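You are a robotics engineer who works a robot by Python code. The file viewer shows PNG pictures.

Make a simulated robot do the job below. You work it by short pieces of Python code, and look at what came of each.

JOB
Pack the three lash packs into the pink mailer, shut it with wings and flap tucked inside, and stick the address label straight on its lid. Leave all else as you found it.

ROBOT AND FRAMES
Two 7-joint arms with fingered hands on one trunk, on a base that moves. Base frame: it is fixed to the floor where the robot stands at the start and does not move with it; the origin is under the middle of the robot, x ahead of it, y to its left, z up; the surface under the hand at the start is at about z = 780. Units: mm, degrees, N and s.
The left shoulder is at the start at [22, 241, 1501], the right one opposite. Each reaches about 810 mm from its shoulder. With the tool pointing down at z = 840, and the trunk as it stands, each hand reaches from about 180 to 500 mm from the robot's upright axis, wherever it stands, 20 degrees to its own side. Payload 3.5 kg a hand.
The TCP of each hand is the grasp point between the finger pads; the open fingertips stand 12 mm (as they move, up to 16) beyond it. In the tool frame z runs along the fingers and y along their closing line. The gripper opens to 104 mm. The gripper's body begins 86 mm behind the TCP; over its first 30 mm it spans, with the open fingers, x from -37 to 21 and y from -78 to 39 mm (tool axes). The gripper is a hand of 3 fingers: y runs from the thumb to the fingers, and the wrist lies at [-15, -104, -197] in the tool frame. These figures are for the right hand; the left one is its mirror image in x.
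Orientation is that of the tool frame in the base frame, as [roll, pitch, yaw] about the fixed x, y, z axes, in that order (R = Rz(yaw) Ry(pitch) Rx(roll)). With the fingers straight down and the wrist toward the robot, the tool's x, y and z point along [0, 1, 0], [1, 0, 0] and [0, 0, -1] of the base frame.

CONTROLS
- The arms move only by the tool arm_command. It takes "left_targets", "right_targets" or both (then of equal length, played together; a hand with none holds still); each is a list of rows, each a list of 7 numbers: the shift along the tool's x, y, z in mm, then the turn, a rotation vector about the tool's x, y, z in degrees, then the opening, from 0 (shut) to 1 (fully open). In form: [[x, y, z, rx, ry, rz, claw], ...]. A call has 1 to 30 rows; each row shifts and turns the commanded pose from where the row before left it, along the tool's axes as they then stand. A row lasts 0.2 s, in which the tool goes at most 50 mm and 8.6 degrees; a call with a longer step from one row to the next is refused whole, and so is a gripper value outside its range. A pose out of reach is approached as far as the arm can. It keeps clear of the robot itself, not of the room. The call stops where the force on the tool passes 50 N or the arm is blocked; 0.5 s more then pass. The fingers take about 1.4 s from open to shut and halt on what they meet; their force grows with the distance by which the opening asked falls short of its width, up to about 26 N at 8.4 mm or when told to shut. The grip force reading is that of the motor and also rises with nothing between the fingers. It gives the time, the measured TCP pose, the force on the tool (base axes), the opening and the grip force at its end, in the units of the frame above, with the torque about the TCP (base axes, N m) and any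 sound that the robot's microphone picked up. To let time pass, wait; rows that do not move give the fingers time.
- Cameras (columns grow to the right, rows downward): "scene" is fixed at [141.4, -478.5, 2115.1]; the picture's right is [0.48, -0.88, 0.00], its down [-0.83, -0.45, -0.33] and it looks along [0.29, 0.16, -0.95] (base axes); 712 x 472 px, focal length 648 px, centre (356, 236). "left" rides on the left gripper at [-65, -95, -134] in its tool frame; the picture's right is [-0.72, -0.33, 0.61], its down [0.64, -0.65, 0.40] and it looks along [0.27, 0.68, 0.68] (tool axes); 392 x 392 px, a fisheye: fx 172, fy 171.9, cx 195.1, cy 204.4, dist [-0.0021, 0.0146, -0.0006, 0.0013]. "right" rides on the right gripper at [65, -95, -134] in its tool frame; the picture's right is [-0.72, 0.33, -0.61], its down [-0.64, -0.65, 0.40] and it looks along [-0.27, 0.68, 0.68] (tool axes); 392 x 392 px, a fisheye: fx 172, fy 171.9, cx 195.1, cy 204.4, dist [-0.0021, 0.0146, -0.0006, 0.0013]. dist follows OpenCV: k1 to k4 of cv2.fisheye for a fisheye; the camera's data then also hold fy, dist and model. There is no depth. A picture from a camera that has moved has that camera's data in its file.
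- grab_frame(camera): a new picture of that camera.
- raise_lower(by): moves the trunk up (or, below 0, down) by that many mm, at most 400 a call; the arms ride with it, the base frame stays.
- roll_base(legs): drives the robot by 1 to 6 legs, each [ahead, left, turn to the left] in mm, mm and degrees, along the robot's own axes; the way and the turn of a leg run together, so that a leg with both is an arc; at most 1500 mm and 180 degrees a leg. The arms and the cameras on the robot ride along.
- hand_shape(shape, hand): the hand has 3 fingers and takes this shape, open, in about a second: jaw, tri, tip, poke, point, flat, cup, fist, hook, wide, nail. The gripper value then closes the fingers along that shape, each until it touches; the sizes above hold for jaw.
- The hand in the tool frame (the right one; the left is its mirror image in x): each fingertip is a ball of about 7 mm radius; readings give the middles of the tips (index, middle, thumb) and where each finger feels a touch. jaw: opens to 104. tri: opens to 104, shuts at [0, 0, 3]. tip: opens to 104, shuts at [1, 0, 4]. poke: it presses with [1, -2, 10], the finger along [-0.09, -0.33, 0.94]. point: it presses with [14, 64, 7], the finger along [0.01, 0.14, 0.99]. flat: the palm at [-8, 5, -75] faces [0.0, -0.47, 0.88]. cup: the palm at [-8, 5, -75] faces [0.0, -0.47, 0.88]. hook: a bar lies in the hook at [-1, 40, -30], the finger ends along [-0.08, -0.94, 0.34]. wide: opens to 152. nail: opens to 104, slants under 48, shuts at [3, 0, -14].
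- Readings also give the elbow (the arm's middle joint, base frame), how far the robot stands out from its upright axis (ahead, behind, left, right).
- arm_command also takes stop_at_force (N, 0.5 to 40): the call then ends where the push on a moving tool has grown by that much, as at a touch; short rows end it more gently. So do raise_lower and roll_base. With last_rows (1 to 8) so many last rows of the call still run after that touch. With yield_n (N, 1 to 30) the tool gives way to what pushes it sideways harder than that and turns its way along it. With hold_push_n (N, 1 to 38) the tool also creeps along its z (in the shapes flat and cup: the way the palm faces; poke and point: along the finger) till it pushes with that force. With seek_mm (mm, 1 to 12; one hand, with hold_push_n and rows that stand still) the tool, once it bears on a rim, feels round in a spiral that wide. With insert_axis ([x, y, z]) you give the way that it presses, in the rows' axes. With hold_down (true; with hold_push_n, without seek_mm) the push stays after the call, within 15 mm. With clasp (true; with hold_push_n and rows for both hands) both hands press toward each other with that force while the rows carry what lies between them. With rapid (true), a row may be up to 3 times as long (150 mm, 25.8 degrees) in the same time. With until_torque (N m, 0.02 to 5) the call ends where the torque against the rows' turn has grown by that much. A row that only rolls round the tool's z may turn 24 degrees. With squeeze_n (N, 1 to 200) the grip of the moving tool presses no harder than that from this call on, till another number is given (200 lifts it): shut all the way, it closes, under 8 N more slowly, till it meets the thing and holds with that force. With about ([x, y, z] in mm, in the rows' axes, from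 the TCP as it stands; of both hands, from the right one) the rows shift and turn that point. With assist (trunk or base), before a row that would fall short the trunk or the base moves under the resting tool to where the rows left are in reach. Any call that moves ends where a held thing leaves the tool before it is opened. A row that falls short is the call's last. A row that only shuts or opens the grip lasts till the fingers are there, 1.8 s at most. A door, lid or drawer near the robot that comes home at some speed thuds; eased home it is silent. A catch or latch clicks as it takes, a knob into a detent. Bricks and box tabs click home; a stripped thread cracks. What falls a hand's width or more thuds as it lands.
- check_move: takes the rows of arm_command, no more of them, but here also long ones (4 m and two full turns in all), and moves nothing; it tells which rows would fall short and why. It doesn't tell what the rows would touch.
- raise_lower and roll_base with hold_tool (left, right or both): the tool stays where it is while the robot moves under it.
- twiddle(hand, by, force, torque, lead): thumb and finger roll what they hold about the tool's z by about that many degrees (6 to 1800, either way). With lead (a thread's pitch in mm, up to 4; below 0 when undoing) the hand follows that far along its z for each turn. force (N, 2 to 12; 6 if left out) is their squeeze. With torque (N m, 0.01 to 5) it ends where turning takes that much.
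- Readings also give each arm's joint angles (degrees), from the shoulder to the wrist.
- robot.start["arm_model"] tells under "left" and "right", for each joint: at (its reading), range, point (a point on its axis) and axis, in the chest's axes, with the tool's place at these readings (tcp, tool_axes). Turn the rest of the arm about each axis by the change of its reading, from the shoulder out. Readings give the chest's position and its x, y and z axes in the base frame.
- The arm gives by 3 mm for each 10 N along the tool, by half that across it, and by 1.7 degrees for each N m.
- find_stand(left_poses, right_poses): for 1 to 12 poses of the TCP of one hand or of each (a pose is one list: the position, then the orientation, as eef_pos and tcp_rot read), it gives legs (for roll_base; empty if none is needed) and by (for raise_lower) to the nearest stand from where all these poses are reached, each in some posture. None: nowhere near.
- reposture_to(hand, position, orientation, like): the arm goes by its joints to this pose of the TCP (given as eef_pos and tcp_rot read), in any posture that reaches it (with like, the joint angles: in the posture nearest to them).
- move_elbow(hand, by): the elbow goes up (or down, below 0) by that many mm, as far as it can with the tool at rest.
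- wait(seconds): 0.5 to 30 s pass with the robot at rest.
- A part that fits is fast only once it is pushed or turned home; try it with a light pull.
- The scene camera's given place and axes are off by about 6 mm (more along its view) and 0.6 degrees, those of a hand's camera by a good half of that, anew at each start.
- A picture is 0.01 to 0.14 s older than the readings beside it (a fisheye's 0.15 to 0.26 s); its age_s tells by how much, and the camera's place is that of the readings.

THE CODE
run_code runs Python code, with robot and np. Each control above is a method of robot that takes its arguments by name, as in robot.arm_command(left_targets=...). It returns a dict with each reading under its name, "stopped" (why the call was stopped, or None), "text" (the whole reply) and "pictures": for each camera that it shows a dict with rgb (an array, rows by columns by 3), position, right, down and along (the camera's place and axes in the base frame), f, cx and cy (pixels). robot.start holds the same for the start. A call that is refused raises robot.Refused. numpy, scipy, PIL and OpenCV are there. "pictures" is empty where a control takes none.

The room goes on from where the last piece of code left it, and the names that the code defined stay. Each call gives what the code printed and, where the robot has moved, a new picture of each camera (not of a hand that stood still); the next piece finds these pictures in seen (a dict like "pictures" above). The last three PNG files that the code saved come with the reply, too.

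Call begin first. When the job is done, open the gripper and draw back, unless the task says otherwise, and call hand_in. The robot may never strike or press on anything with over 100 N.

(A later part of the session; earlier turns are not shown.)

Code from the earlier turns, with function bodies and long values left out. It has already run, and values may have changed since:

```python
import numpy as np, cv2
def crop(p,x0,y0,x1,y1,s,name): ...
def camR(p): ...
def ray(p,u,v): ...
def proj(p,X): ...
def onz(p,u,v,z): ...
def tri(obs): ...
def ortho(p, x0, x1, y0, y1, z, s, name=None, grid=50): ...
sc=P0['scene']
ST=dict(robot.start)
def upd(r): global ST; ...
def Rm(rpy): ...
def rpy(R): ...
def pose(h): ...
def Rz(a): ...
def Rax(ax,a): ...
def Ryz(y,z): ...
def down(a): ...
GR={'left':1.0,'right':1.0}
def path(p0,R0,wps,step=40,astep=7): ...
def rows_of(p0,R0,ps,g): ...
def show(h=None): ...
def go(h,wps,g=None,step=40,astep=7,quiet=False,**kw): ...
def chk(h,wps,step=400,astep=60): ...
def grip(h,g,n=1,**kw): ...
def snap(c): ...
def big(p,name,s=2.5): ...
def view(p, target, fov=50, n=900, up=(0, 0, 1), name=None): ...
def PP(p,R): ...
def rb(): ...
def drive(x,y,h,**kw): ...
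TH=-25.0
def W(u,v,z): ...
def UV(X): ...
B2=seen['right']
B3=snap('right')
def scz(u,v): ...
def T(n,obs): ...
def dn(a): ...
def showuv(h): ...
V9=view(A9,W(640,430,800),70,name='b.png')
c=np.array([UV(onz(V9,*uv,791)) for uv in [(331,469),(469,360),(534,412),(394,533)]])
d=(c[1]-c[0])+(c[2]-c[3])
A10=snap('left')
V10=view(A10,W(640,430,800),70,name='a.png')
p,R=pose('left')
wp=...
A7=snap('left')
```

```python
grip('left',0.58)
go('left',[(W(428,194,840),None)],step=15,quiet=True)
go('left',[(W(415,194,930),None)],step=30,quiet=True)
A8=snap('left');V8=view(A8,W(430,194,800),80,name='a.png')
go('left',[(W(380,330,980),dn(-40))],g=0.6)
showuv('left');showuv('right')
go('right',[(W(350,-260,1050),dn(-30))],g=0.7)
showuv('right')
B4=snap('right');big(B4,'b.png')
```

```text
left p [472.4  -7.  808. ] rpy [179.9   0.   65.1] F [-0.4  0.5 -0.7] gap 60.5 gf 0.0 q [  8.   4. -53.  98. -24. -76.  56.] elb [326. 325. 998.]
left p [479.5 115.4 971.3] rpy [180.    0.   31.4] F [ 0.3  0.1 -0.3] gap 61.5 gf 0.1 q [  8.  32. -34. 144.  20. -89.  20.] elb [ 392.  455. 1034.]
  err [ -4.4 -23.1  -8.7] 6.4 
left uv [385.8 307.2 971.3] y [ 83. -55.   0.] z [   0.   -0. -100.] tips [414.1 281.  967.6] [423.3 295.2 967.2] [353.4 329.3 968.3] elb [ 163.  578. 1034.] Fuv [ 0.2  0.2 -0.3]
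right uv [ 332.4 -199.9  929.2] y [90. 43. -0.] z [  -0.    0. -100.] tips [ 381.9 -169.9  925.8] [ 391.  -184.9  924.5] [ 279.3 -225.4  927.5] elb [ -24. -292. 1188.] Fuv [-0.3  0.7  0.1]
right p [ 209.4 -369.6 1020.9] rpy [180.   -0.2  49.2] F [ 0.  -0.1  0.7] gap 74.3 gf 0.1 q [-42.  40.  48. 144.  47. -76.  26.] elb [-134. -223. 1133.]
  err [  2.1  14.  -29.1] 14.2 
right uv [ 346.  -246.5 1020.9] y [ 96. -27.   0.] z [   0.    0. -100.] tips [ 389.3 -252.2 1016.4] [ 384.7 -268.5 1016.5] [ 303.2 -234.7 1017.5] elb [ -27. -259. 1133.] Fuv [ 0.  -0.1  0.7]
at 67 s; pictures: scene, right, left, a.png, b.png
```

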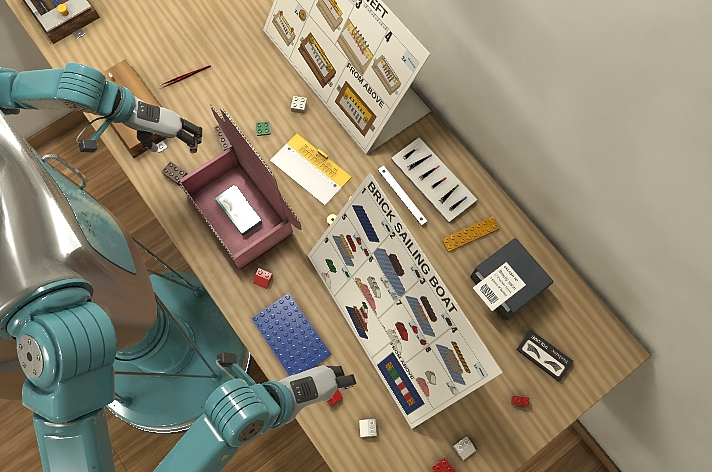

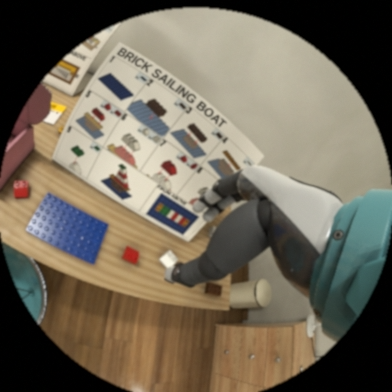

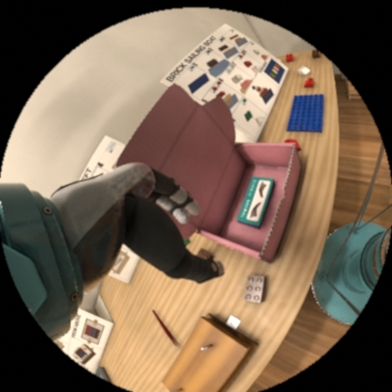

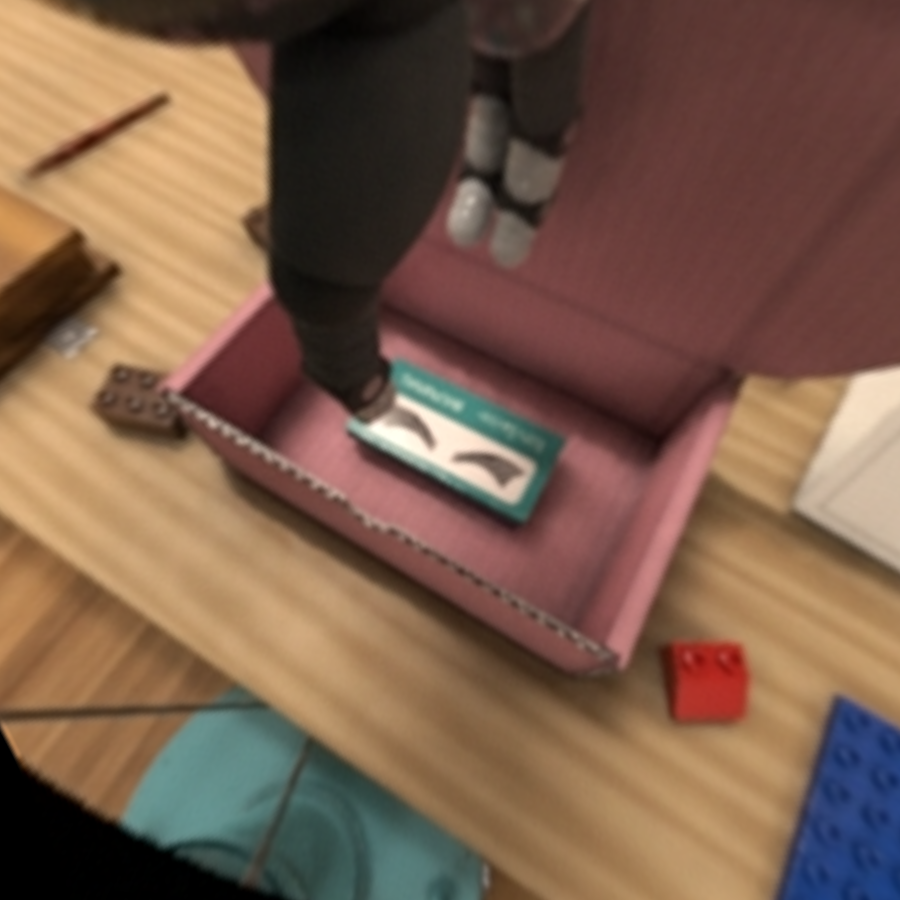

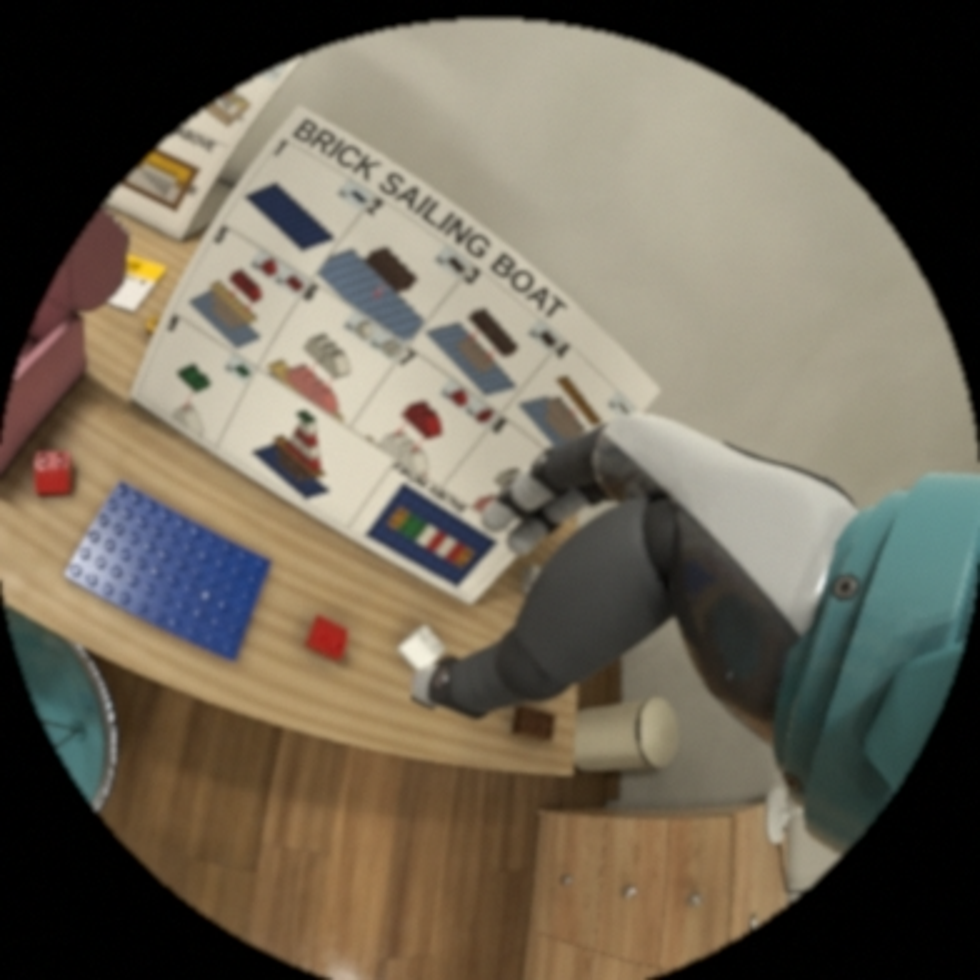

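```python
for n,uv,z in [('wall',(603,790),0),('drawer',(540,812),0),('drawer2',(528,975),0),('tablecorner',(574,775),780),('signBR',(471,603),780),('signBL',(131,398),780)]:
    print(n,UV(onz(B4,uv[0]/2.5,uv[1]/2.5,z)))
T('signTR',[(B4,661/2.5,391/2.5),(sc,501,373)])
T('signTL',[(B4,297/2.5,106/2.5),(sc,369,174)])
print('leg',UV(onz(B3,122,318,0)), 'far corner',UV(onz(sc,650,355,780)))
print('bin',UV(onz(B2,212,328,0)))
print('black',[UV(onz(sc,400+u/4,190+v/4,791)) for u,v in [(520,560),(694,690),(640,765),(466,636)]])
r=upd(robot.raise_lower(by=130));print(r['stopped']);showuv('left');showuv('right');print(ST['stands out'])
```

```text
wall [  265.2 -1656.6     0. ]
drawer [  175.9 -1307.      0. ]
drawer2 [ -468.  -1344.6     0. ]
tablecorner [ 288.3 -583.   780. ]
signBR [ 463.1 -398.3  780. ]
signBL [498.7  21.  780. ]
signTR uvz [ 600.3 -405.4 1045.9] xyz [ 372.8 -621.2 1045.9] [array([0.4, 0.7]), array([-0. , -1.2])]
signTL uvz [ 638.6    4.5 1045.5] xyz [ 580.7 -265.8 1045.5] [array([0.2, 0.1]), array([-0.2, -0.2])]
leg [ 332.9 -515.3    0. ] far corner [ 935.2 -568.8  780. ]
bin [  421.2 -1405.1     0. ]
black [array([ 768.1, -383.8,  791. ]), array([ 794.9, -486. ,  791. ]), array([ 747.7, -497.5,  791. ]), array([ 720. , -396.8,  791. ])]
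None
left uv [ 387.5  308.8 1101. ] y [ 83. -55.  -0.] z [  -0.    0. -100.] tips [ 415.9  282.6 1097.3] [ 425.   296.9 1096.9] [ 355.   330.7 1098. ] elb [ 166.  581. 1171.] Fuv [ 0.9 -0.  -1.1]
right uv [ 346.  -246.9 1147.8] y [ 96. -27.  -0.] z [   0.    1. -100.] tips [ 389.3 -252.6 1143.3] [ 384.7 -269.  1143.3] [ 303.2 -235.1 1144.4] elb [ -12. -243. 1228.] Fuv [-0.5 -0.9  0.3]
[381.0, 240.0, 463.0, 512.0]
at 69 s; pictures: scene, right, left
```

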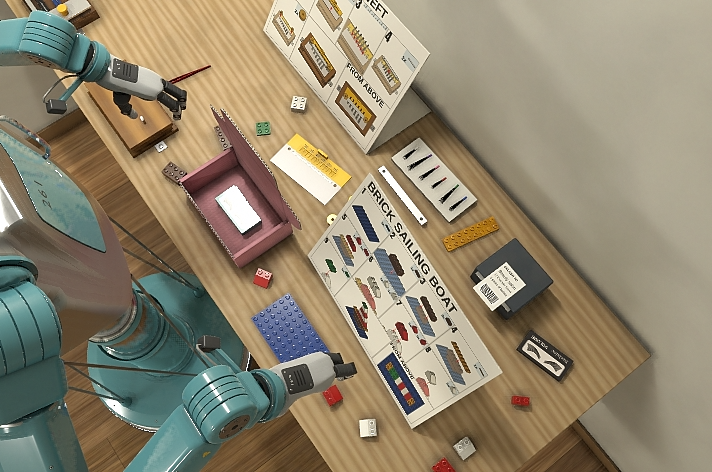

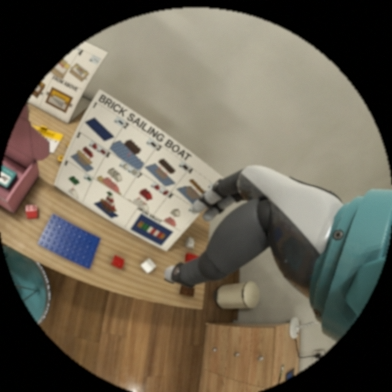

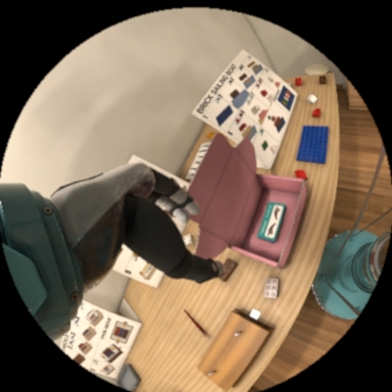

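```python
def driveuv(u,v,h,**kw):
    X=W(u,v,0);r=drive(X[0],X[1],h+TH,**kw);print('uv',UV([*rb()[:2],0]));return r
driveuv(70,-300,0)
showuv('left');showuv('right')
wp=[(W(450,-650,1140),dn(0)),(W(640,-560,1130),dn(15))]
chk('right',wp)
```

```text
None [ -67.1 -306.9  -25.2]
uv [  68.9 -306.5    0. ]
left uv [ 382.6 -188.7 1101.5] y [ 83. -55.  -1.] z [  -1.   -0. -100.] tips [ 410.9 -214.9 1097.6] [ 420.  -200.8 1097.1] [ 350.1 -166.7 1098.7] elb [ 161.   83. 1170.] Fuv [-0.6  0.1  0. ]
right uv [ 337.9 -742.4 1149.3] y [ 96. -28.   0.] z [   0.    0. -100.] tips [ 381.2 -748.3 1144.9] [ 376.6 -764.7 1145. ] [ 295.2 -730.5 1145.8] elb [ -19. -742. 1226.] Fuv [0.2 0.6 0.5]
every row is in reach
right fingertips at the last pose, as now bent (base frame): [[387.0, -780.0, 1126.0], [384.0, -797.0, 1126.0], [301.0, -771.0, 1127.0]]
at 72 s; pictures: scene, right, left
```

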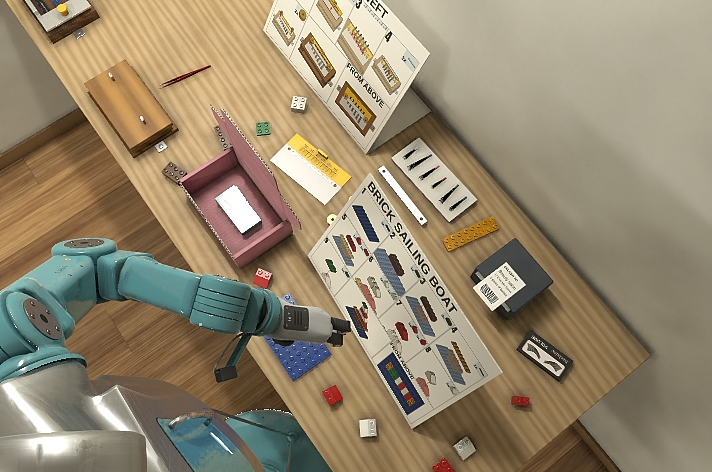

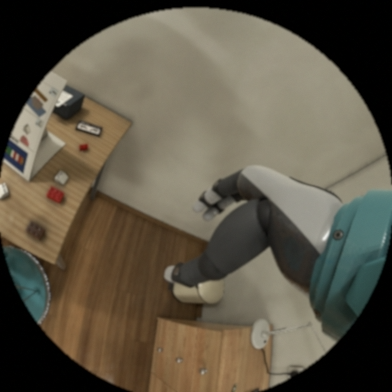

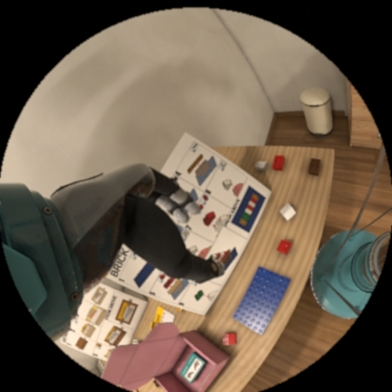

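```python
B5=snap('right')
go('right',wp,step=35);showuv('right')
B6=snap('right');VB6=view(B6,W(740,-330,820),70,name='a.png')
go('right',[(W(700,-600,1000),dn(40))]);showuv('right')
B7=snap('right');VB7=view(B7,W(740,-330,840),70,name='b.png')
```

```text
right p [ 343.6 -779.9 1129.4] rpy [-180.     0.1   80.1] F [-0.4 -0.6 -0.1] gap 74.3 gf 0.1 q [ 42.  29. -25.  86.  37. -76.   6.] elb [ -27. -738. 1240.]
  err [ 0.2 -1.9 -0.6] 0.1 
right uv [ 641.  -561.6 1129.4] y [97. 26. -0.] z [   0.   -0. -100.] tips [ 681.1 -544.3 1124.9] [ 685.6 -560.7 1125. ] [ 598.2 -573.5 1126. ] elb [ 287. -680. 1240.] Fuv [-0.1 -0.7 -0.1]
right p [ 375.5 -831.3 1009.9] rpy [-180.    -0.2  102.9] F [0.7 0.3 0. ] gap 74.3 gf 0.1 q [ 63.  14. -23.  11.  63. -52. -65.] elb [  76. -706. 1314.]
  err [-5.3  8.3  9.9] 2.1 
right uv [ 691.6 -594.7 1009.9] y [79. 61. -0.] z [  -0.    0. -100.] tips [ 721.8 -563.2 1005.4] [ 732.4 -576.6 1005.5] [ 656.8 -622.2 1006.5] elb [ 367. -608. 1314.] Fuv [0.5 0.6 0. ]
at 77 s; pictures: scene, right, a.png, b.png
```

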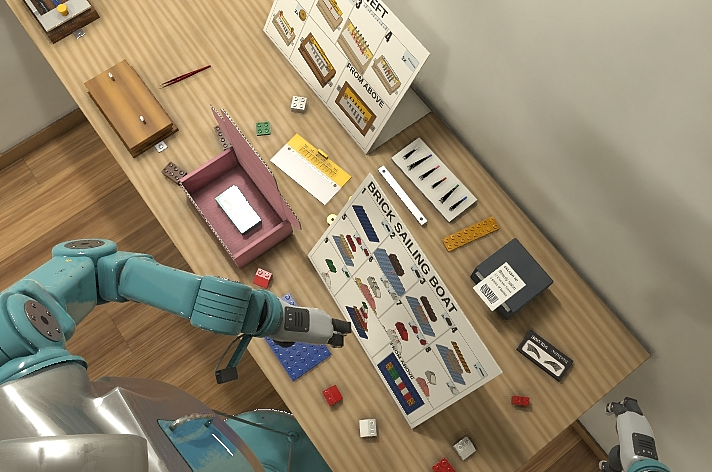

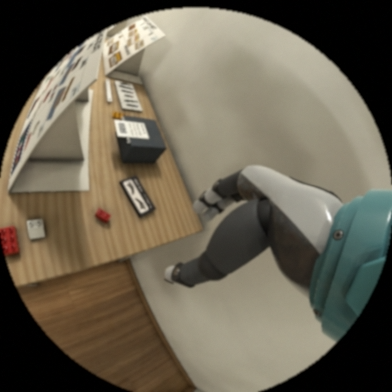

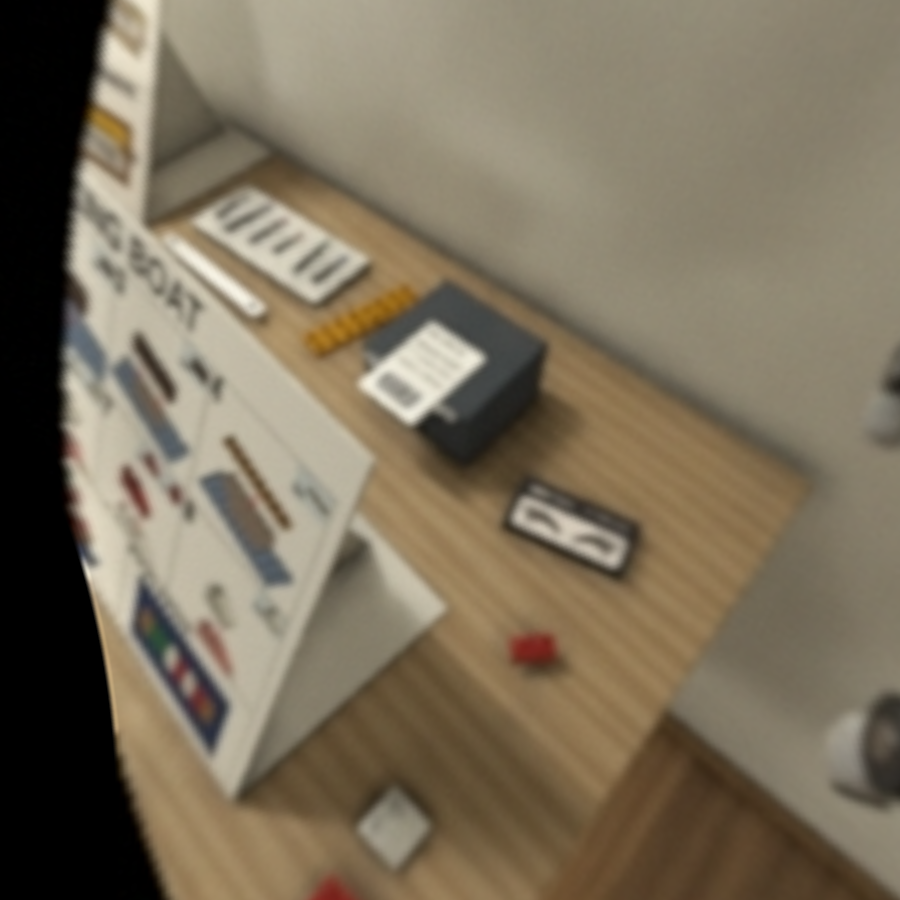

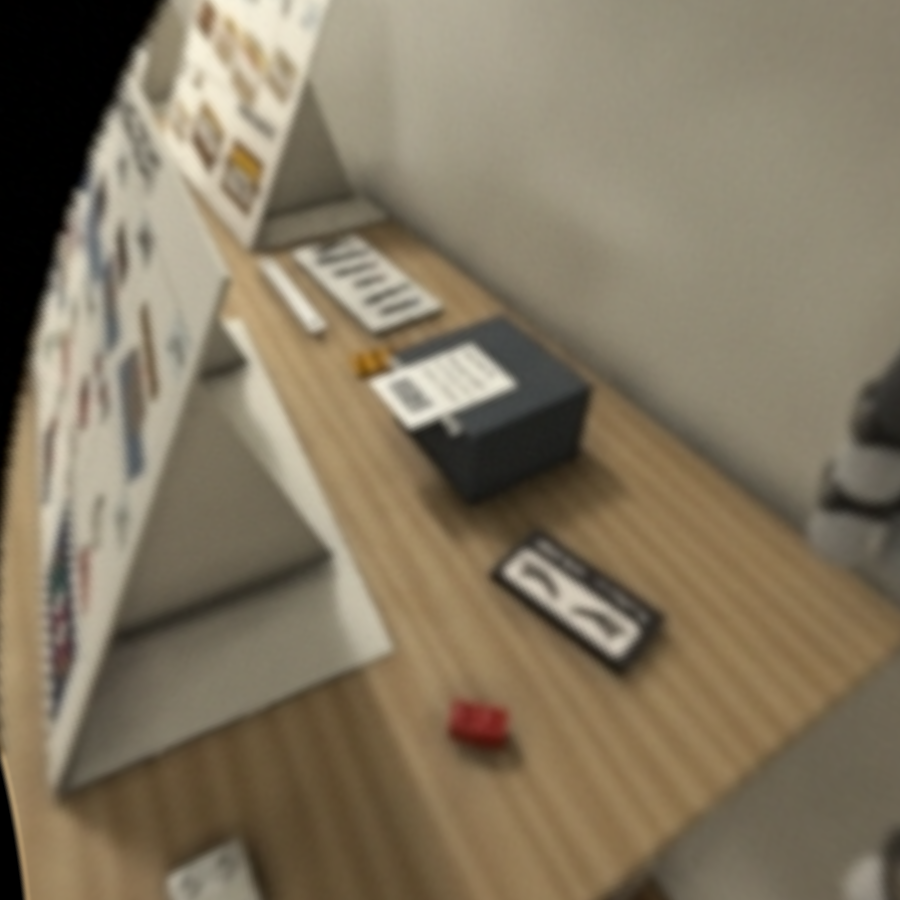

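```python
def scb(u,v): return (sc,400+u/4-0.375,190+v/4-0.375)
LB=[T('lab NL',[(VB6,360,382),(VB7,370,378),scb(291,388)]),
T('lab NR',[(VB6,409,423),(VB7,412,429),scb(370,483)]),
T('lab FR',[(VB6,487,357),(VB7,517,383),scb(504,379)]),
T('lab FL',[(VB6,433,320),(VB7,471,343),scb(425,288)])]
T('disp FR top',[(VB6,547,347),(VB7,590,386),scb(613,367)])
T('disp FL top',[(VB6,447,282),(VB7,500,316),scb(459,193)])
T('disp NR bot',[(VB6,462,464),(VB7,472,501),scb(425,520)])
T('foot',[(VB6,447,607),(VB7,392,652)])
T('blk',[(VB6,524,478),(VB7,537,531),scb(520,560)])
T('blk',[(VB6,641,523),(VB7,663,618),scb(694,690)])
T('blk',[(VB6,622,574),(VB7,621,667),scb(640,765)])
T('blk',[(VB6,502,524),(VB7,491,572),scb(466,636)])
T('signTR',[(VB6,374,458),(VB7,229,276),(sc,501,373)])
```

```text
lab NL uvz [ 717.5 -250.   857.6] xyz [ 544.6 -529.8  857.6] [array([-2.8,  3.6]), array([-3.2,  0.4]), array([ 2.5, -1.4])]
lab NR uvz [ 718.1 -308.8  854.3] xyz [ 520.3 -583.3  854.3] [array([1.6, 5.1]), array([-6. , -1.4]), array([ 1.8, -1.8])]
lab FR uvz [ 804.6 -310.4  859.7] xyz [ 598.  -621.4  859.7] [array([-1.5,  4. ]), array([-4. , -1.2]), array([ 2.4, -1. ])]
lab FL uvz [ 804.  -250.5  859.7] xyz [ 622.8 -566.8  859.7] [array([-1.4,  4.9]), array([-3.3, -1.9]), array([ 2.3, -1.2])]
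disp FR top uvz [ 851.5 -337.6  855.8] xyz [ 629.1 -665.8  855.8] [array([-0.5,  2. ]), array([-2.6, -0.8]), array([ 1.3, -0.4])]
disp FL top uvz [ 852.8 -221.5  852.2] xyz [ 679.3 -561.1  852.2] [array([-1.7,  3.5]), array([-1.7, -1.5]), array([ 1.7, -0.7])]
disp NR bot uvz [ 748.3 -337.9  790.6] xyz [ 535.4 -622.5  790.6] [array([1.3, 3.7]), array([-6.7, -0.2]), array([ 2.1, -1.7])]
foot uvz [ 652.5 -405.6  768.5] xyz [ 420.  -643.3  768.5] [array([-0.9,  1.6]), array([ 1.6, -1.6])]
blk uvz [ 774.6 -383.8  787.7] xyz [ 539.8 -675.2  787.7] [array([0., 3.]), array([-6. , -0.1]), array([ 2.3, -1.2])]
blk uvz [ 795.  -484.3  802.3] xyz [ 515.8 -774.9  802.3] [array([0.6, 6.7]), array([-4.4, -4.9]), array([ 1.6, -1.2])]
blk uvz [ 749.  -496.3  803.9] xyz [ 469.1 -766.4  803.9] [array([-0.3,  5.7]), array([-6.3, -2.9]), array([ 2.4, -1.3])]
blk uvz [ 727.5 -396.9  787.6] xyz [ 491.6 -667.2  787.6] [array([-1.7,  3.5]), array([-5.4,  0.6]), array([ 2.7, -1.5])]
signTR uvz [ 607.6 -407.1 1043.4] xyz [ 378.7 -625.7 1043.4] [array([-4.4,  7.3]), array([-13.9,   4.3]), array([ 3.7, -2.9])]
at 77 s; pictures: none, as the robot has not moved
```

```python
go('right',[(W(660,-580,1030),dn(20))],quiet=True)
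r=upd(robot.roll_base(legs=[[55,0,0]],hold_tool='right'));print(r['stopped'],UV([*rb()[:2],0]))
r=upd(robot.raise_lower(by=-180,hold_tool='right'));print(r['stopped'],UV(ST['chest position']));showuv('left');showuv('right')
wp=[(W(740,-520,960),dn(15)),(W(758,-443,880),dn(15))]
chk('right',wp+[(W(758,-443,792),dn(15))])
```

```text
None [ 126.8 -303.4    0. ]
None [ 158.4 -303.5 1250.7]
left uv [ 437.1 -189.2  914.6] y [ 83. -55.  -3.] z [  -3.    0. -100.] tips [ 465.3 -215.4  909.9] [ 474.4 -201.3  909.2] [ 404.6 -167.2  912.8] elb [226.  86. 992.] Fuv [ 0.2 -0.1  0.7]
right uv [ 659.8 -580.7 1032.9] y [94. 34.  0.] z [   0.   -0. -100.] tips [ 698.3 -560.  1028.5] [ 704.2 -576.  1028.6] [ 618.2 -596.1 1029.4] elb [ 351. -734. 1087.] Fuv [-0.9  0.2 -0.4]
every row is in reach
right fingertips at the last pose, as now bent (base frame): [[544.0, -723.0, 785.0], [541.0, -740.0, 785.0], [457.0, -714.0, 786.0]]
at 83 s; pictures: scene, right, left
```

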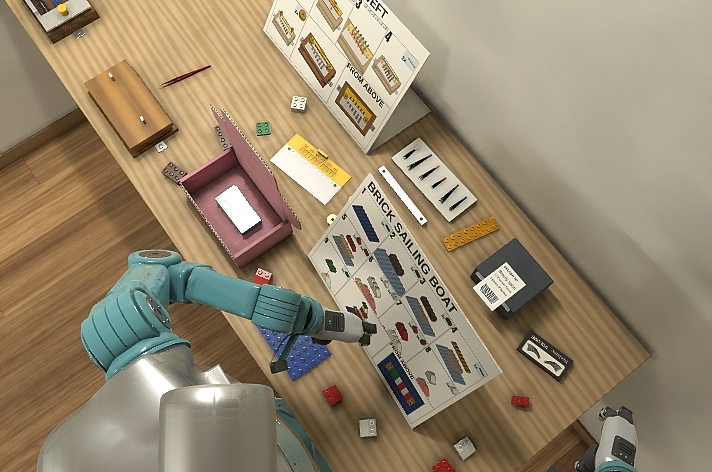

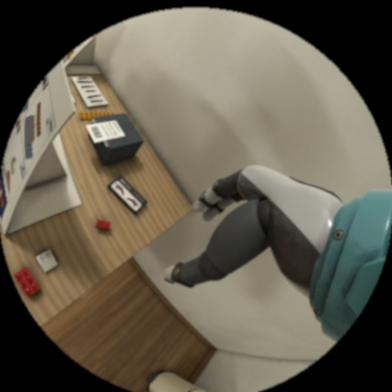

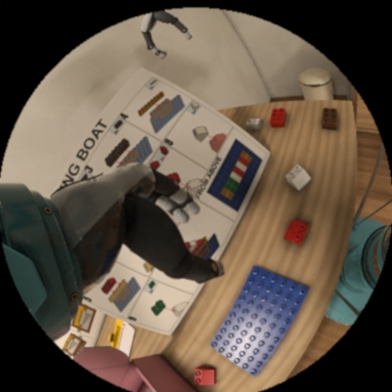

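```python
wp=[(W(735,-570,950),dn(15)),(W(757,-550,850),dn(15)),(W(758,-448,842),dn(15))]
go('right',wp,step=25);showuv('right')
B8=snap('right');VB8=view(B8,W(760,-420,800),80,name='a.png')
VB8b=view(B8,W(750,-280,850),70,name='b.png')
```

```text
right p [ 497.2 -729.   839.4] rpy [-179.5    0.2   80.2] F [ 0.3 -0.7  0.4] gap 74.3 gf 0.0 q [ 49.  11. -35.  60.  25. -57.   9.] elb [ 112. -699. 1047.]
  err [-0.4 -2.6 -2.6] 0.6 
right uv [ 758.7 -450.6  839.4] y [96. 26. -1.] z [  -1.   -1. -100.] tips [ 798.7 -433.2  834.5] [ 803.3 -449.6  834.7] [ 715.9 -462.5  836.4] elb [ 396. -586. 1047.] Fuv [ 0.6 -0.5  0.4]
at 86 s; pictures: scene, right, a.png, b.png
```

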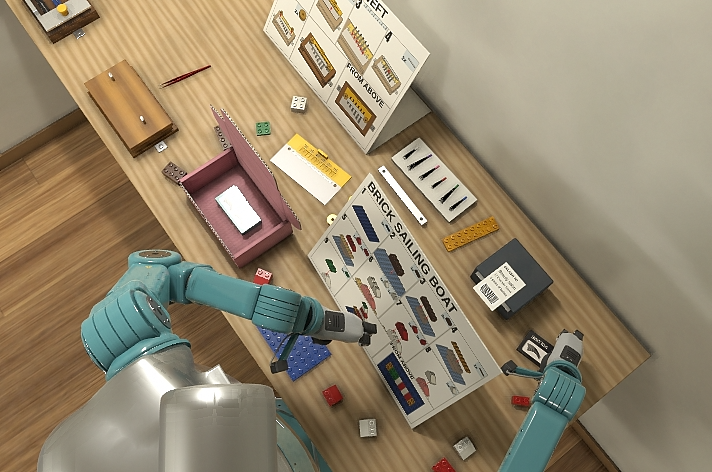

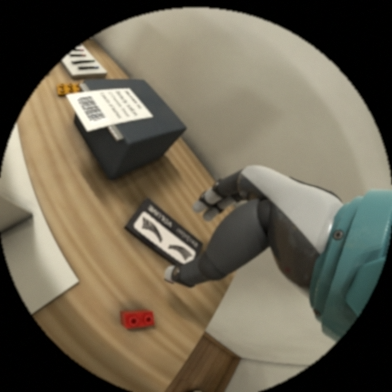

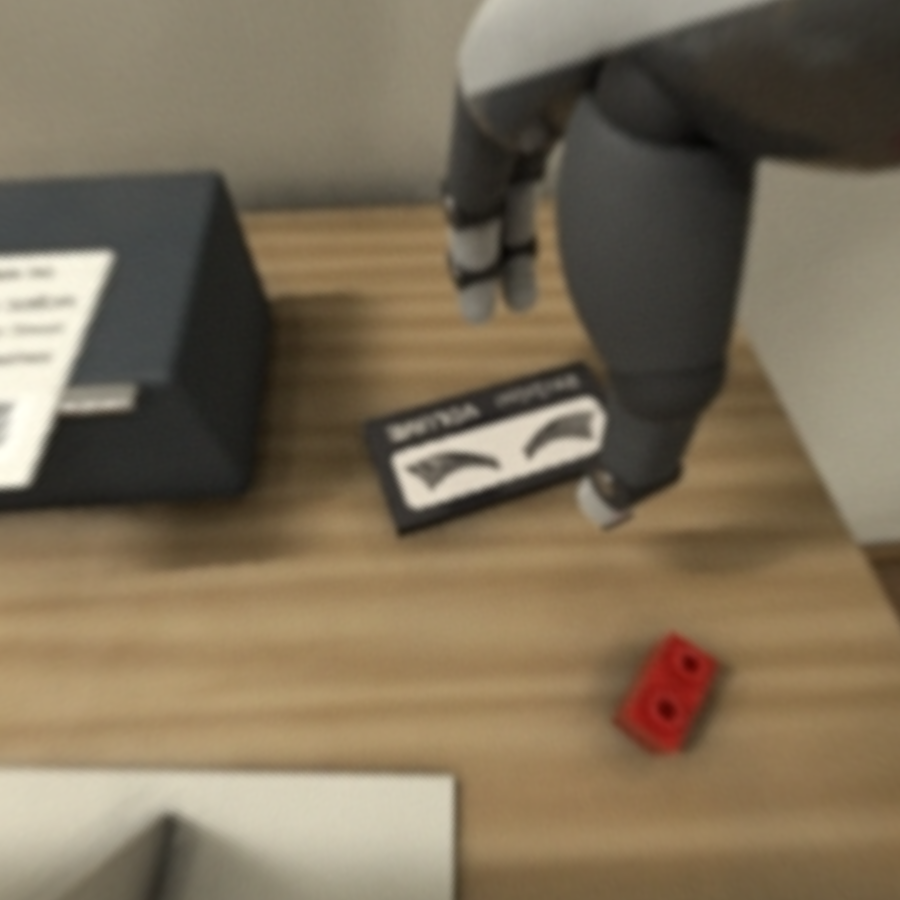

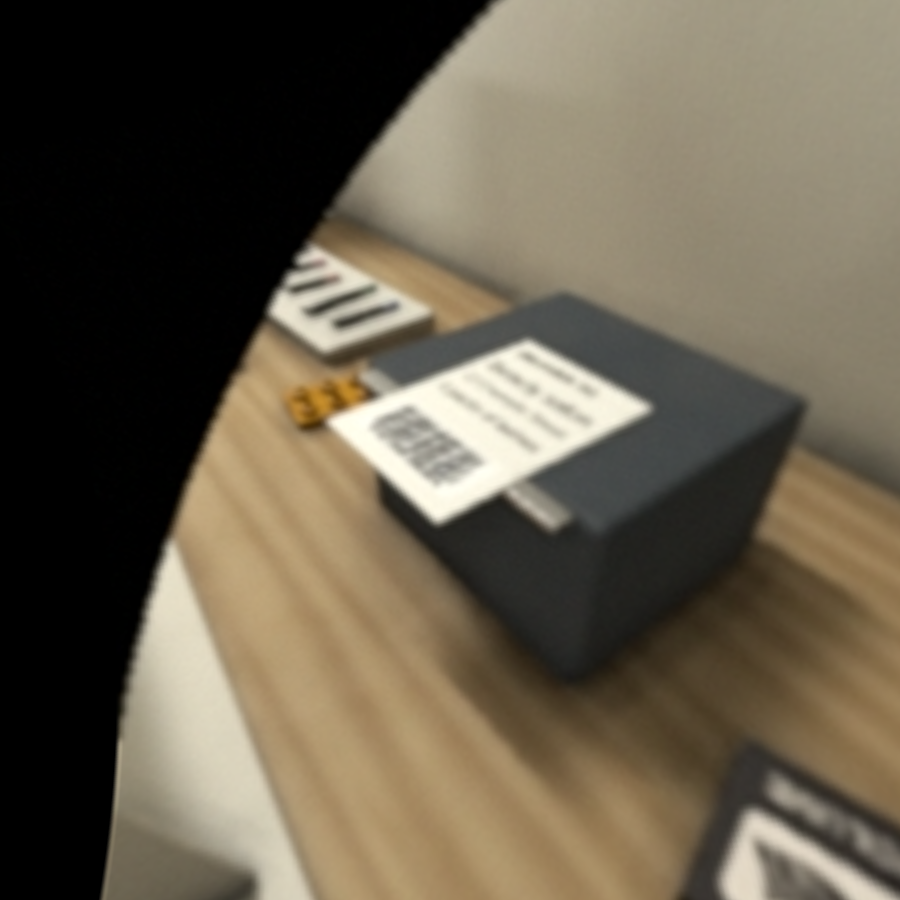

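```python
c=np.array([UV(onz(VB8,*uv,791)) for uv in [(362,420),(583,361),(399,528)]]);print(c,(c[1]+c[2])/2)
d=c[1]-c[0];print(np.degrees(np.arctan2(d[1],d[0]))+90)
LB=[T('lab NL',[(VB6,360,382),(VB7,370,378),(VB8b,327,418)]),
T('lab NR',[(VB6,409,423),(VB7,412,429),(VB8b,437,523)]),
T('lab FR',[(VB6,487,357),(VB7,517,383),(VB8b,655,407)]),
T('lab FL',[(VB6,433,320),(VB7,471,343),(VB8b,529,338)])]
T('disp FR top',[(VB6,547,347),(VB7,590,386),(VB8b,806,402)])
print('dispNR bot',UV(onz(VB8b,572,685,780)),'foot',UV(onz(VB8,455,775,783)))
cc=(c[1]+c[2])/2
go('right',[(W(cc[0],cc[1]-1,810),dn(15))],step=20)
go('right',[(W(cc[0],cc[1]-1,788),dn(15))],step=4,stop_at_force=2.5)
showuv('right');print(ST.get('right_touch'))
```

```text
[[ 783.2 -384.7  791. ]
 [ 808.4 -484.   791. ]
 [ 732.9 -398.9  791. ]] [ 770.7 -441.5  791. ]
14.215446653115322
lab NL uvz [ 722.1 -248.2  855.9] xyz [ 549.5 -530.1  855.9] [array([0.1, 0.3]), array([ 1.6, -1.1]), array([-3.5,  1.8])]
lab NR uvz [ 728.2 -298.8  842.2] xyz [ 533.7 -578.5  842.2] [array([ 2.2, -0.9]), array([ 0.7, -1.6]), array([-7.7,  5.7])]
lab FR uvz [ 808.9 -310.4  858.9] xyz [ 602.  -623.2  858.9] [array([1.9, 1.6]), array([ 0.8, -2.2]), array([-5.9,  0.7])]
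lab FL uvz [ 810.2 -248.   857.1] xyz [ 629.5 -567.2  857.1] [array([1.5, 1.7]), array([ 1.7, -3. ]), array([-5.7,  2.2])]
disp FR top uvz [ 851.3 -339.6  858.8] xyz [ 628.  -667.5  858.8] [array([1.7, 1. ]), array([-0.4, -2.4]), array([-3.2,  2.4])]
dispNR bot [ 759.1 -336.6  780. ] foot [ 653.2 -413.4  783. ]
right p [ 512.8 -724.1  809. ] rpy [179.6   0.   79.7] F [ 0.1 -0.6  0.4] gap 74.3 gf 0.1 q [ 51.   7. -36.  47.  25. -48.   7.] elb [ 131. -684. 1054.]
  err [ 1.3  2.6 -1. ] 0.5 
STOPPED stopped in row 6 (right hand): the force on the tool changed by as much as was asked; the commanded pose now lies on the row's line, as far along as the tool got
right p [ 512.2 -727.   792.6] rpy [179.8  -0.1  80. ] F [ 0.1 -0.7  1. ] gap 74.3 gf 0.1 q [ 52.   6. -37.  42.  26. -44.   5.] elb [ 140. -681. 1058.]
  err [ 0.7 -0.3  4.6] 0.2 
right uv [ 771.5 -442.4  792.6] y [97. 26.  0.] z [   0.    0. -100.] tips [ 811.6 -425.1  788.3] [ 816.1 -441.5  788.3] [ 728.7 -454.2  789. ] elb [ 415. -558. 1058.] Fuv [ 0.4 -0.6  1. ]
[None, [-9.0, 43.4, 12.5], None]
at 89 s; pictures: scene, right
```

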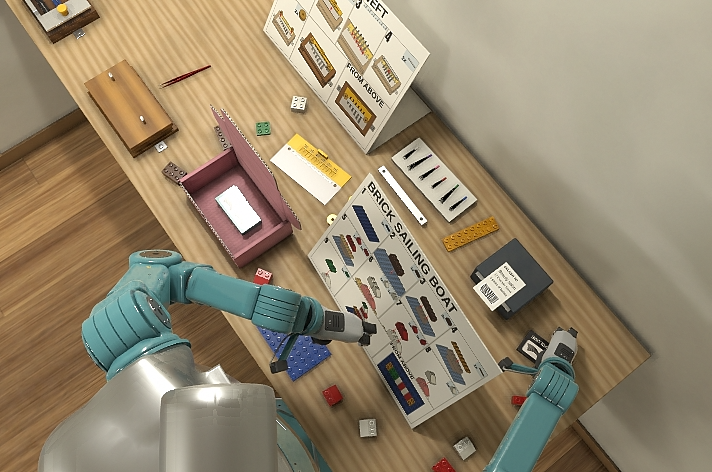

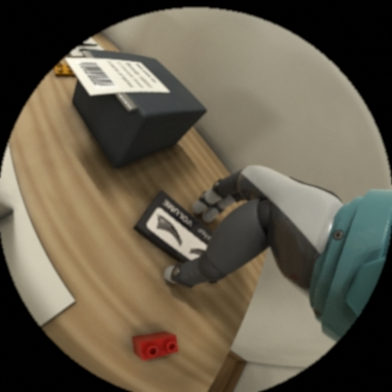

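```python
B9=snap('right');VB9=view(B9,W(750,-280,850),70,name='b.png')
r=upd(robot.arm_command(right_targets=[[0,0,-1.5,0,0,0,GR['right']]]))
r=grip('right',0,squeeze_n=10);print(ST['right_fingertips'],ST.get('right_touch'))
go('right',[(W(770,-442,830),None)],step=10)
go('right',[(W(760,-560,850),None),(W(700,-620,950),None),(W(520,-640,980),dn(10))],step=30)
print(ST['right_fingertips'],ST.get('right_touch'));showuv('right')
```

```text
right p [ 512.6 -725.9  792.2] rpy [179.9  -0.1  80. ] F [0.1 0.4 0.2] gap 49.4 gf 6.2 q [ 52.   6. -37.  42.  26. -44.   6.] elb [ 134. -680. 1056.]
[[6.2, 27.3, 3.5], [-10.6, 27.8, 3.4], [0.3, -38.4, 3.6]] [[6.4, 20.9, 4.1], None, [-0.5, -31.1, 4.0]]
right p [ 510.3 -725.4  830. ] rpy [179.8  -0.1  80. ] F [ 1.2  0.  -0.3] gap 44.5 gf 10.2 q [ 51.   9. -36.  54.  25. -53.   9.] elb [ 129. -697. 1053.]
  err [-0.8  0.6  0. ] 0.1 
right p [ 201.1 -800.2  982.8] rpy [-179.7    0.4   75.2] F [-0.9  0.   0. ] gap 44.5 gf 10.3 q [ -1.  62.   6. 133.  52. -74.  26.] elb [-173. -818. 1108.]
  err [ 0.3 -0.4  2.8] 0.5 
[[6.0, 26.9, 3.5], [-10.7, 25.7, 4.2], [-0.4, -35.6, 3.2]] [[5.9, 21.6, 4.2], [-11.4, 20.4, 3.8], [-0.4, -30.2, 3.0]]
right uv [ 520.4 -640.2  982.8] y [98. 18. -1.] z [  -0.   -1. -100.] tips [ 545.8 -629.6  979.1] [ 547.6 -646.3  978.5] [ 485.5 -647.   979.8] elb [ 189. -815. 1108.] Fuv [-0.8 -0.4  0. ]
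at 97 s; pictures: scene, right, b.png
```

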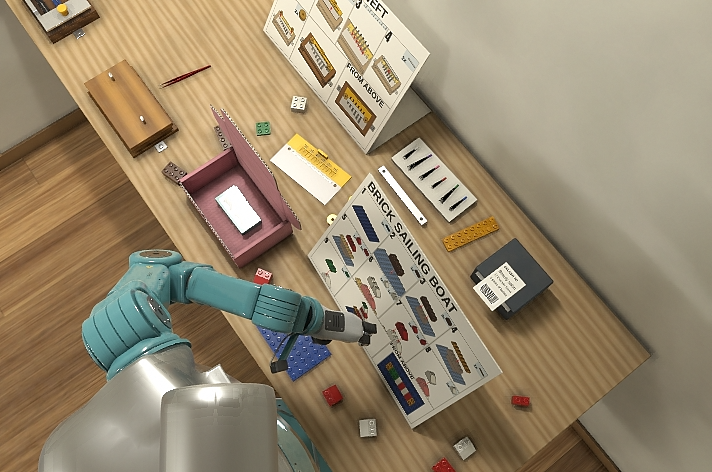

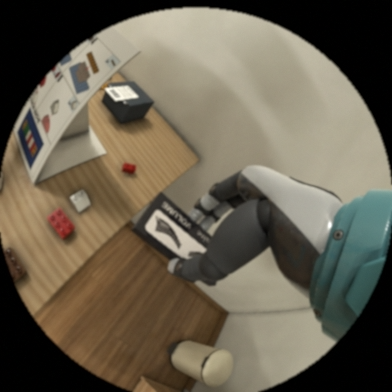

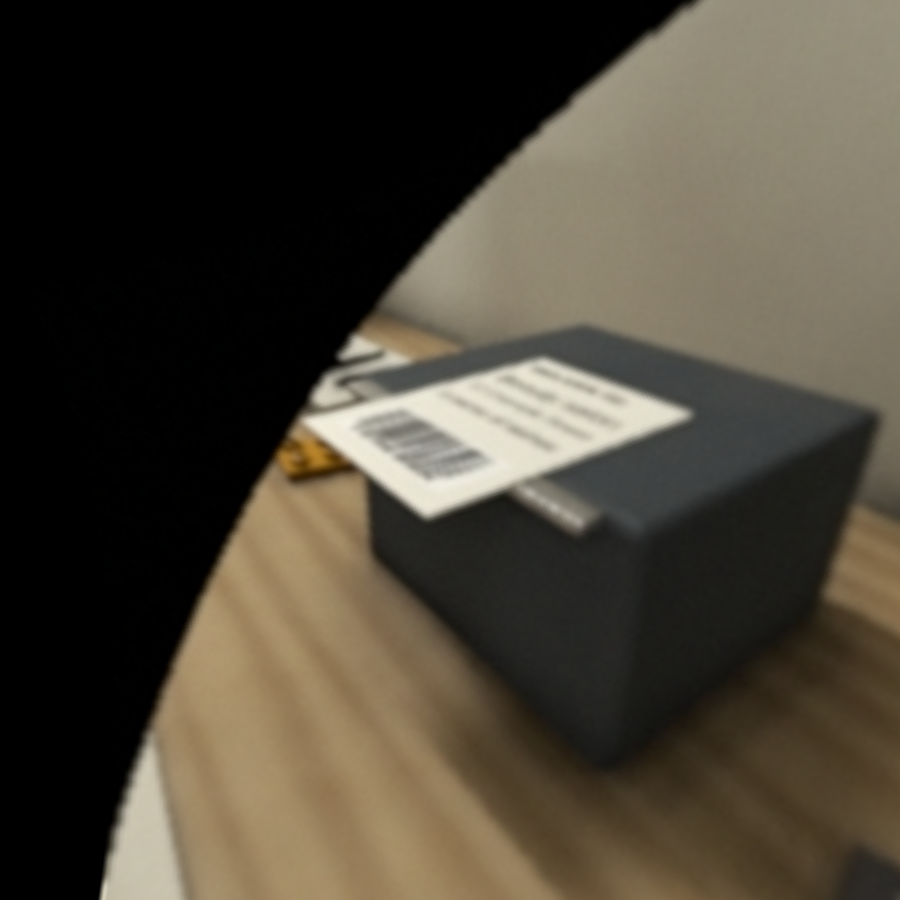

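```python
T('lab NR',[(VB9,427,518),(VB8b,437,523),scb(370,483)])
T('lab NL',[(VB9,298,415),(VB8b,327,418),scb(291,388)])
print([UV(onz(VB9,*uv,858)) for uv in [(298,415),(427,518),(693,413),(546,357)]])
print([UV(onz(VB8b,*uv,858)) for uv in [(327,418),(437,523),(655,407),(529,338)]])
r=upd(robot.raise_lower(by=100));print(r['stopped'])
r=upd(robot.roll_base(legs=[[-90,0,0]]));print(r['stopped'])
driveuv(40,193,0)
showuv('left');showuv('right');print(ST.get('right_touch'),UV(ST['chest position']))
```

```text
lab NR uvz [ 718.4 -311.4  856.5] xyz [ 519.5 -585.9  856.5] [array([-14.5,  -0. ]), array([-11. ,   9.2]), array([ 3. , -1.1])]
lab NL uvz [ 718.2 -250.5  857. ] xyz [ 545.  -530.5  857. ] [array([-8.3,  2.4]), array([-11.4,   6.3]), array([ 2.9, -1.4])]
[array([ 719.8, -252.5,  858. ]), array([ 719.5, -315.1,  858. ]), array([ 806.8, -312.8,  858. ]), array([ 807.9, -254.3,  858. ])]
[array([ 722.2, -250.8,  858. ]), array([ 721.9, -311.6,  858. ]), array([ 812. , -310.5,  858. ]), array([ 812. , -249.2,  858. ])]
None
None
None [112.1 158.5 -25.1]
uv [ 34.6 191.    0. ]
left uv [ 351.   309.1 1012.8] y [ 83. -55.  -3.] z [  -4.    0. -100.] tips [ 379.1  282.8 1008.1] [ 388.3  297.  1007.4] [ 318.5  331.1 1011. ] elb [ 135.  585. 1091.] Fuv [-0.1 -0.9  0.5]
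right uv [ 434.4 -145.7 1081.8] y [98. 18.  0.] z [   0.    0. -100.] tips [ 458.3 -135.5 1078.4] [ 462.9 -151.  1079.2] [ 399.4 -152.5 1078.5] elb [ 100. -323. 1224.] Fuv [ 0.7 -0.5  0.2]
[[6.4, 21.1, 3.1], [-9.5, 20.8, 3.9], [-0.1, -30.5, 3.3]] [  51.8  192.7 1348.9]
at 103 s; pictures: scene, right, left
```

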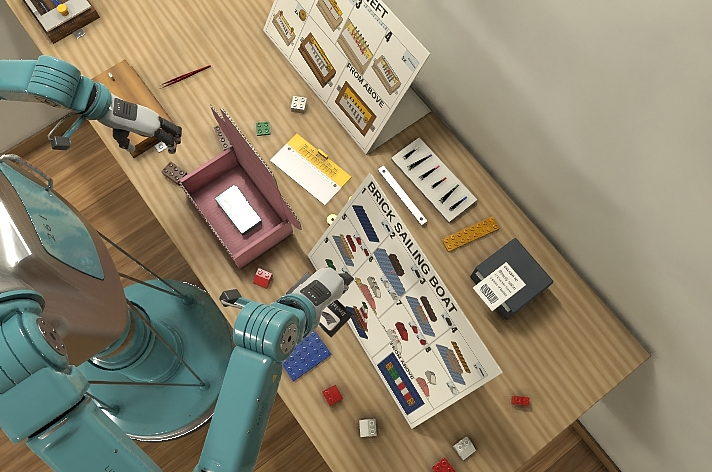

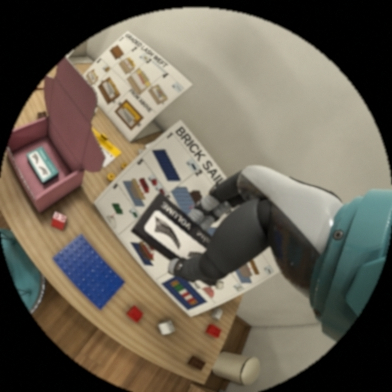

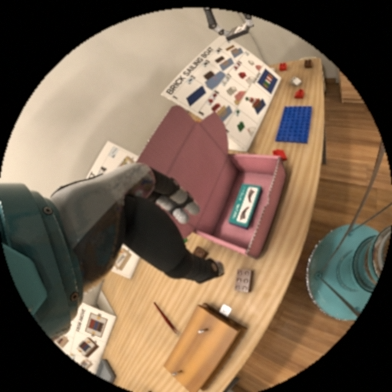

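```python
go('left',[(W(430,500,990),dn(-45))]);showuv('left')
wp=[(W(400,-50,1000),dn(10)),(W(400,100,940),dn(5)),(W(420,194,920),dn(0))]
chk('right',wp+[(W(433,194,818),dn(0))])
go('right',wp,step=30);showuv('right')
B10=snap('right');VB10=view(B10,W(430,194,830),80,name='a.png')
A11=snap('left');VA11=view(A11,W(450,220,880),70,name='b.png')
```

```text
left p [601.1 268.4 992.6] rpy [-179.8    0.    20.4] F [ 0.2 -0.6 -0.2] gap 61.5 gf 0.0 q [  6.  62. -17. 114.  71. -56. -19.] elb [ 397.  581. 1199.]
  err [ 0.1 -3.   2.6] 0.4 
left uv [431.4 497.3 992.6] y [ 71. -70.  -0.] z [  -0.    0. -100.] tips [454.1 466.1 988.8] [465.8 478.3 988.4] [403.7 525.1 989.7] elb [ 114.  695. 1199.] Fuv [ 0.4 -0.5 -0.2]
every row is in reach
right fingertips at the last pose, as now bent (base frame): [[499.0, -11.0, 815.0], [493.0, -26.0, 816.0], [441.0, 9.0, 816.0]]
right p [463.    2.  920.6] rpy [-179.8   -0.1   65. ] F [-0.8 -0.6  0. ] gap 44.4 gf 9.7 q [ 15.   2. -52. 103. -18. -86.  51.] elb [ 123.  -99. 1057.]
  err [0.4 3.7 0.6] 0.2 
right uv [418.8 197.5 920.6] y [100.   0.  -0.] z [  -0.    0. -100.] tips [444.2 203.2 917. ] [444.9 187.1 917. ] [382.3 198.5 917.2] elb [ 154.  -38. 1057.] Fuv [-0.5 -0.9  0. ]
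at 109 s; pictures: scene, right, left, a.png, b.png
```

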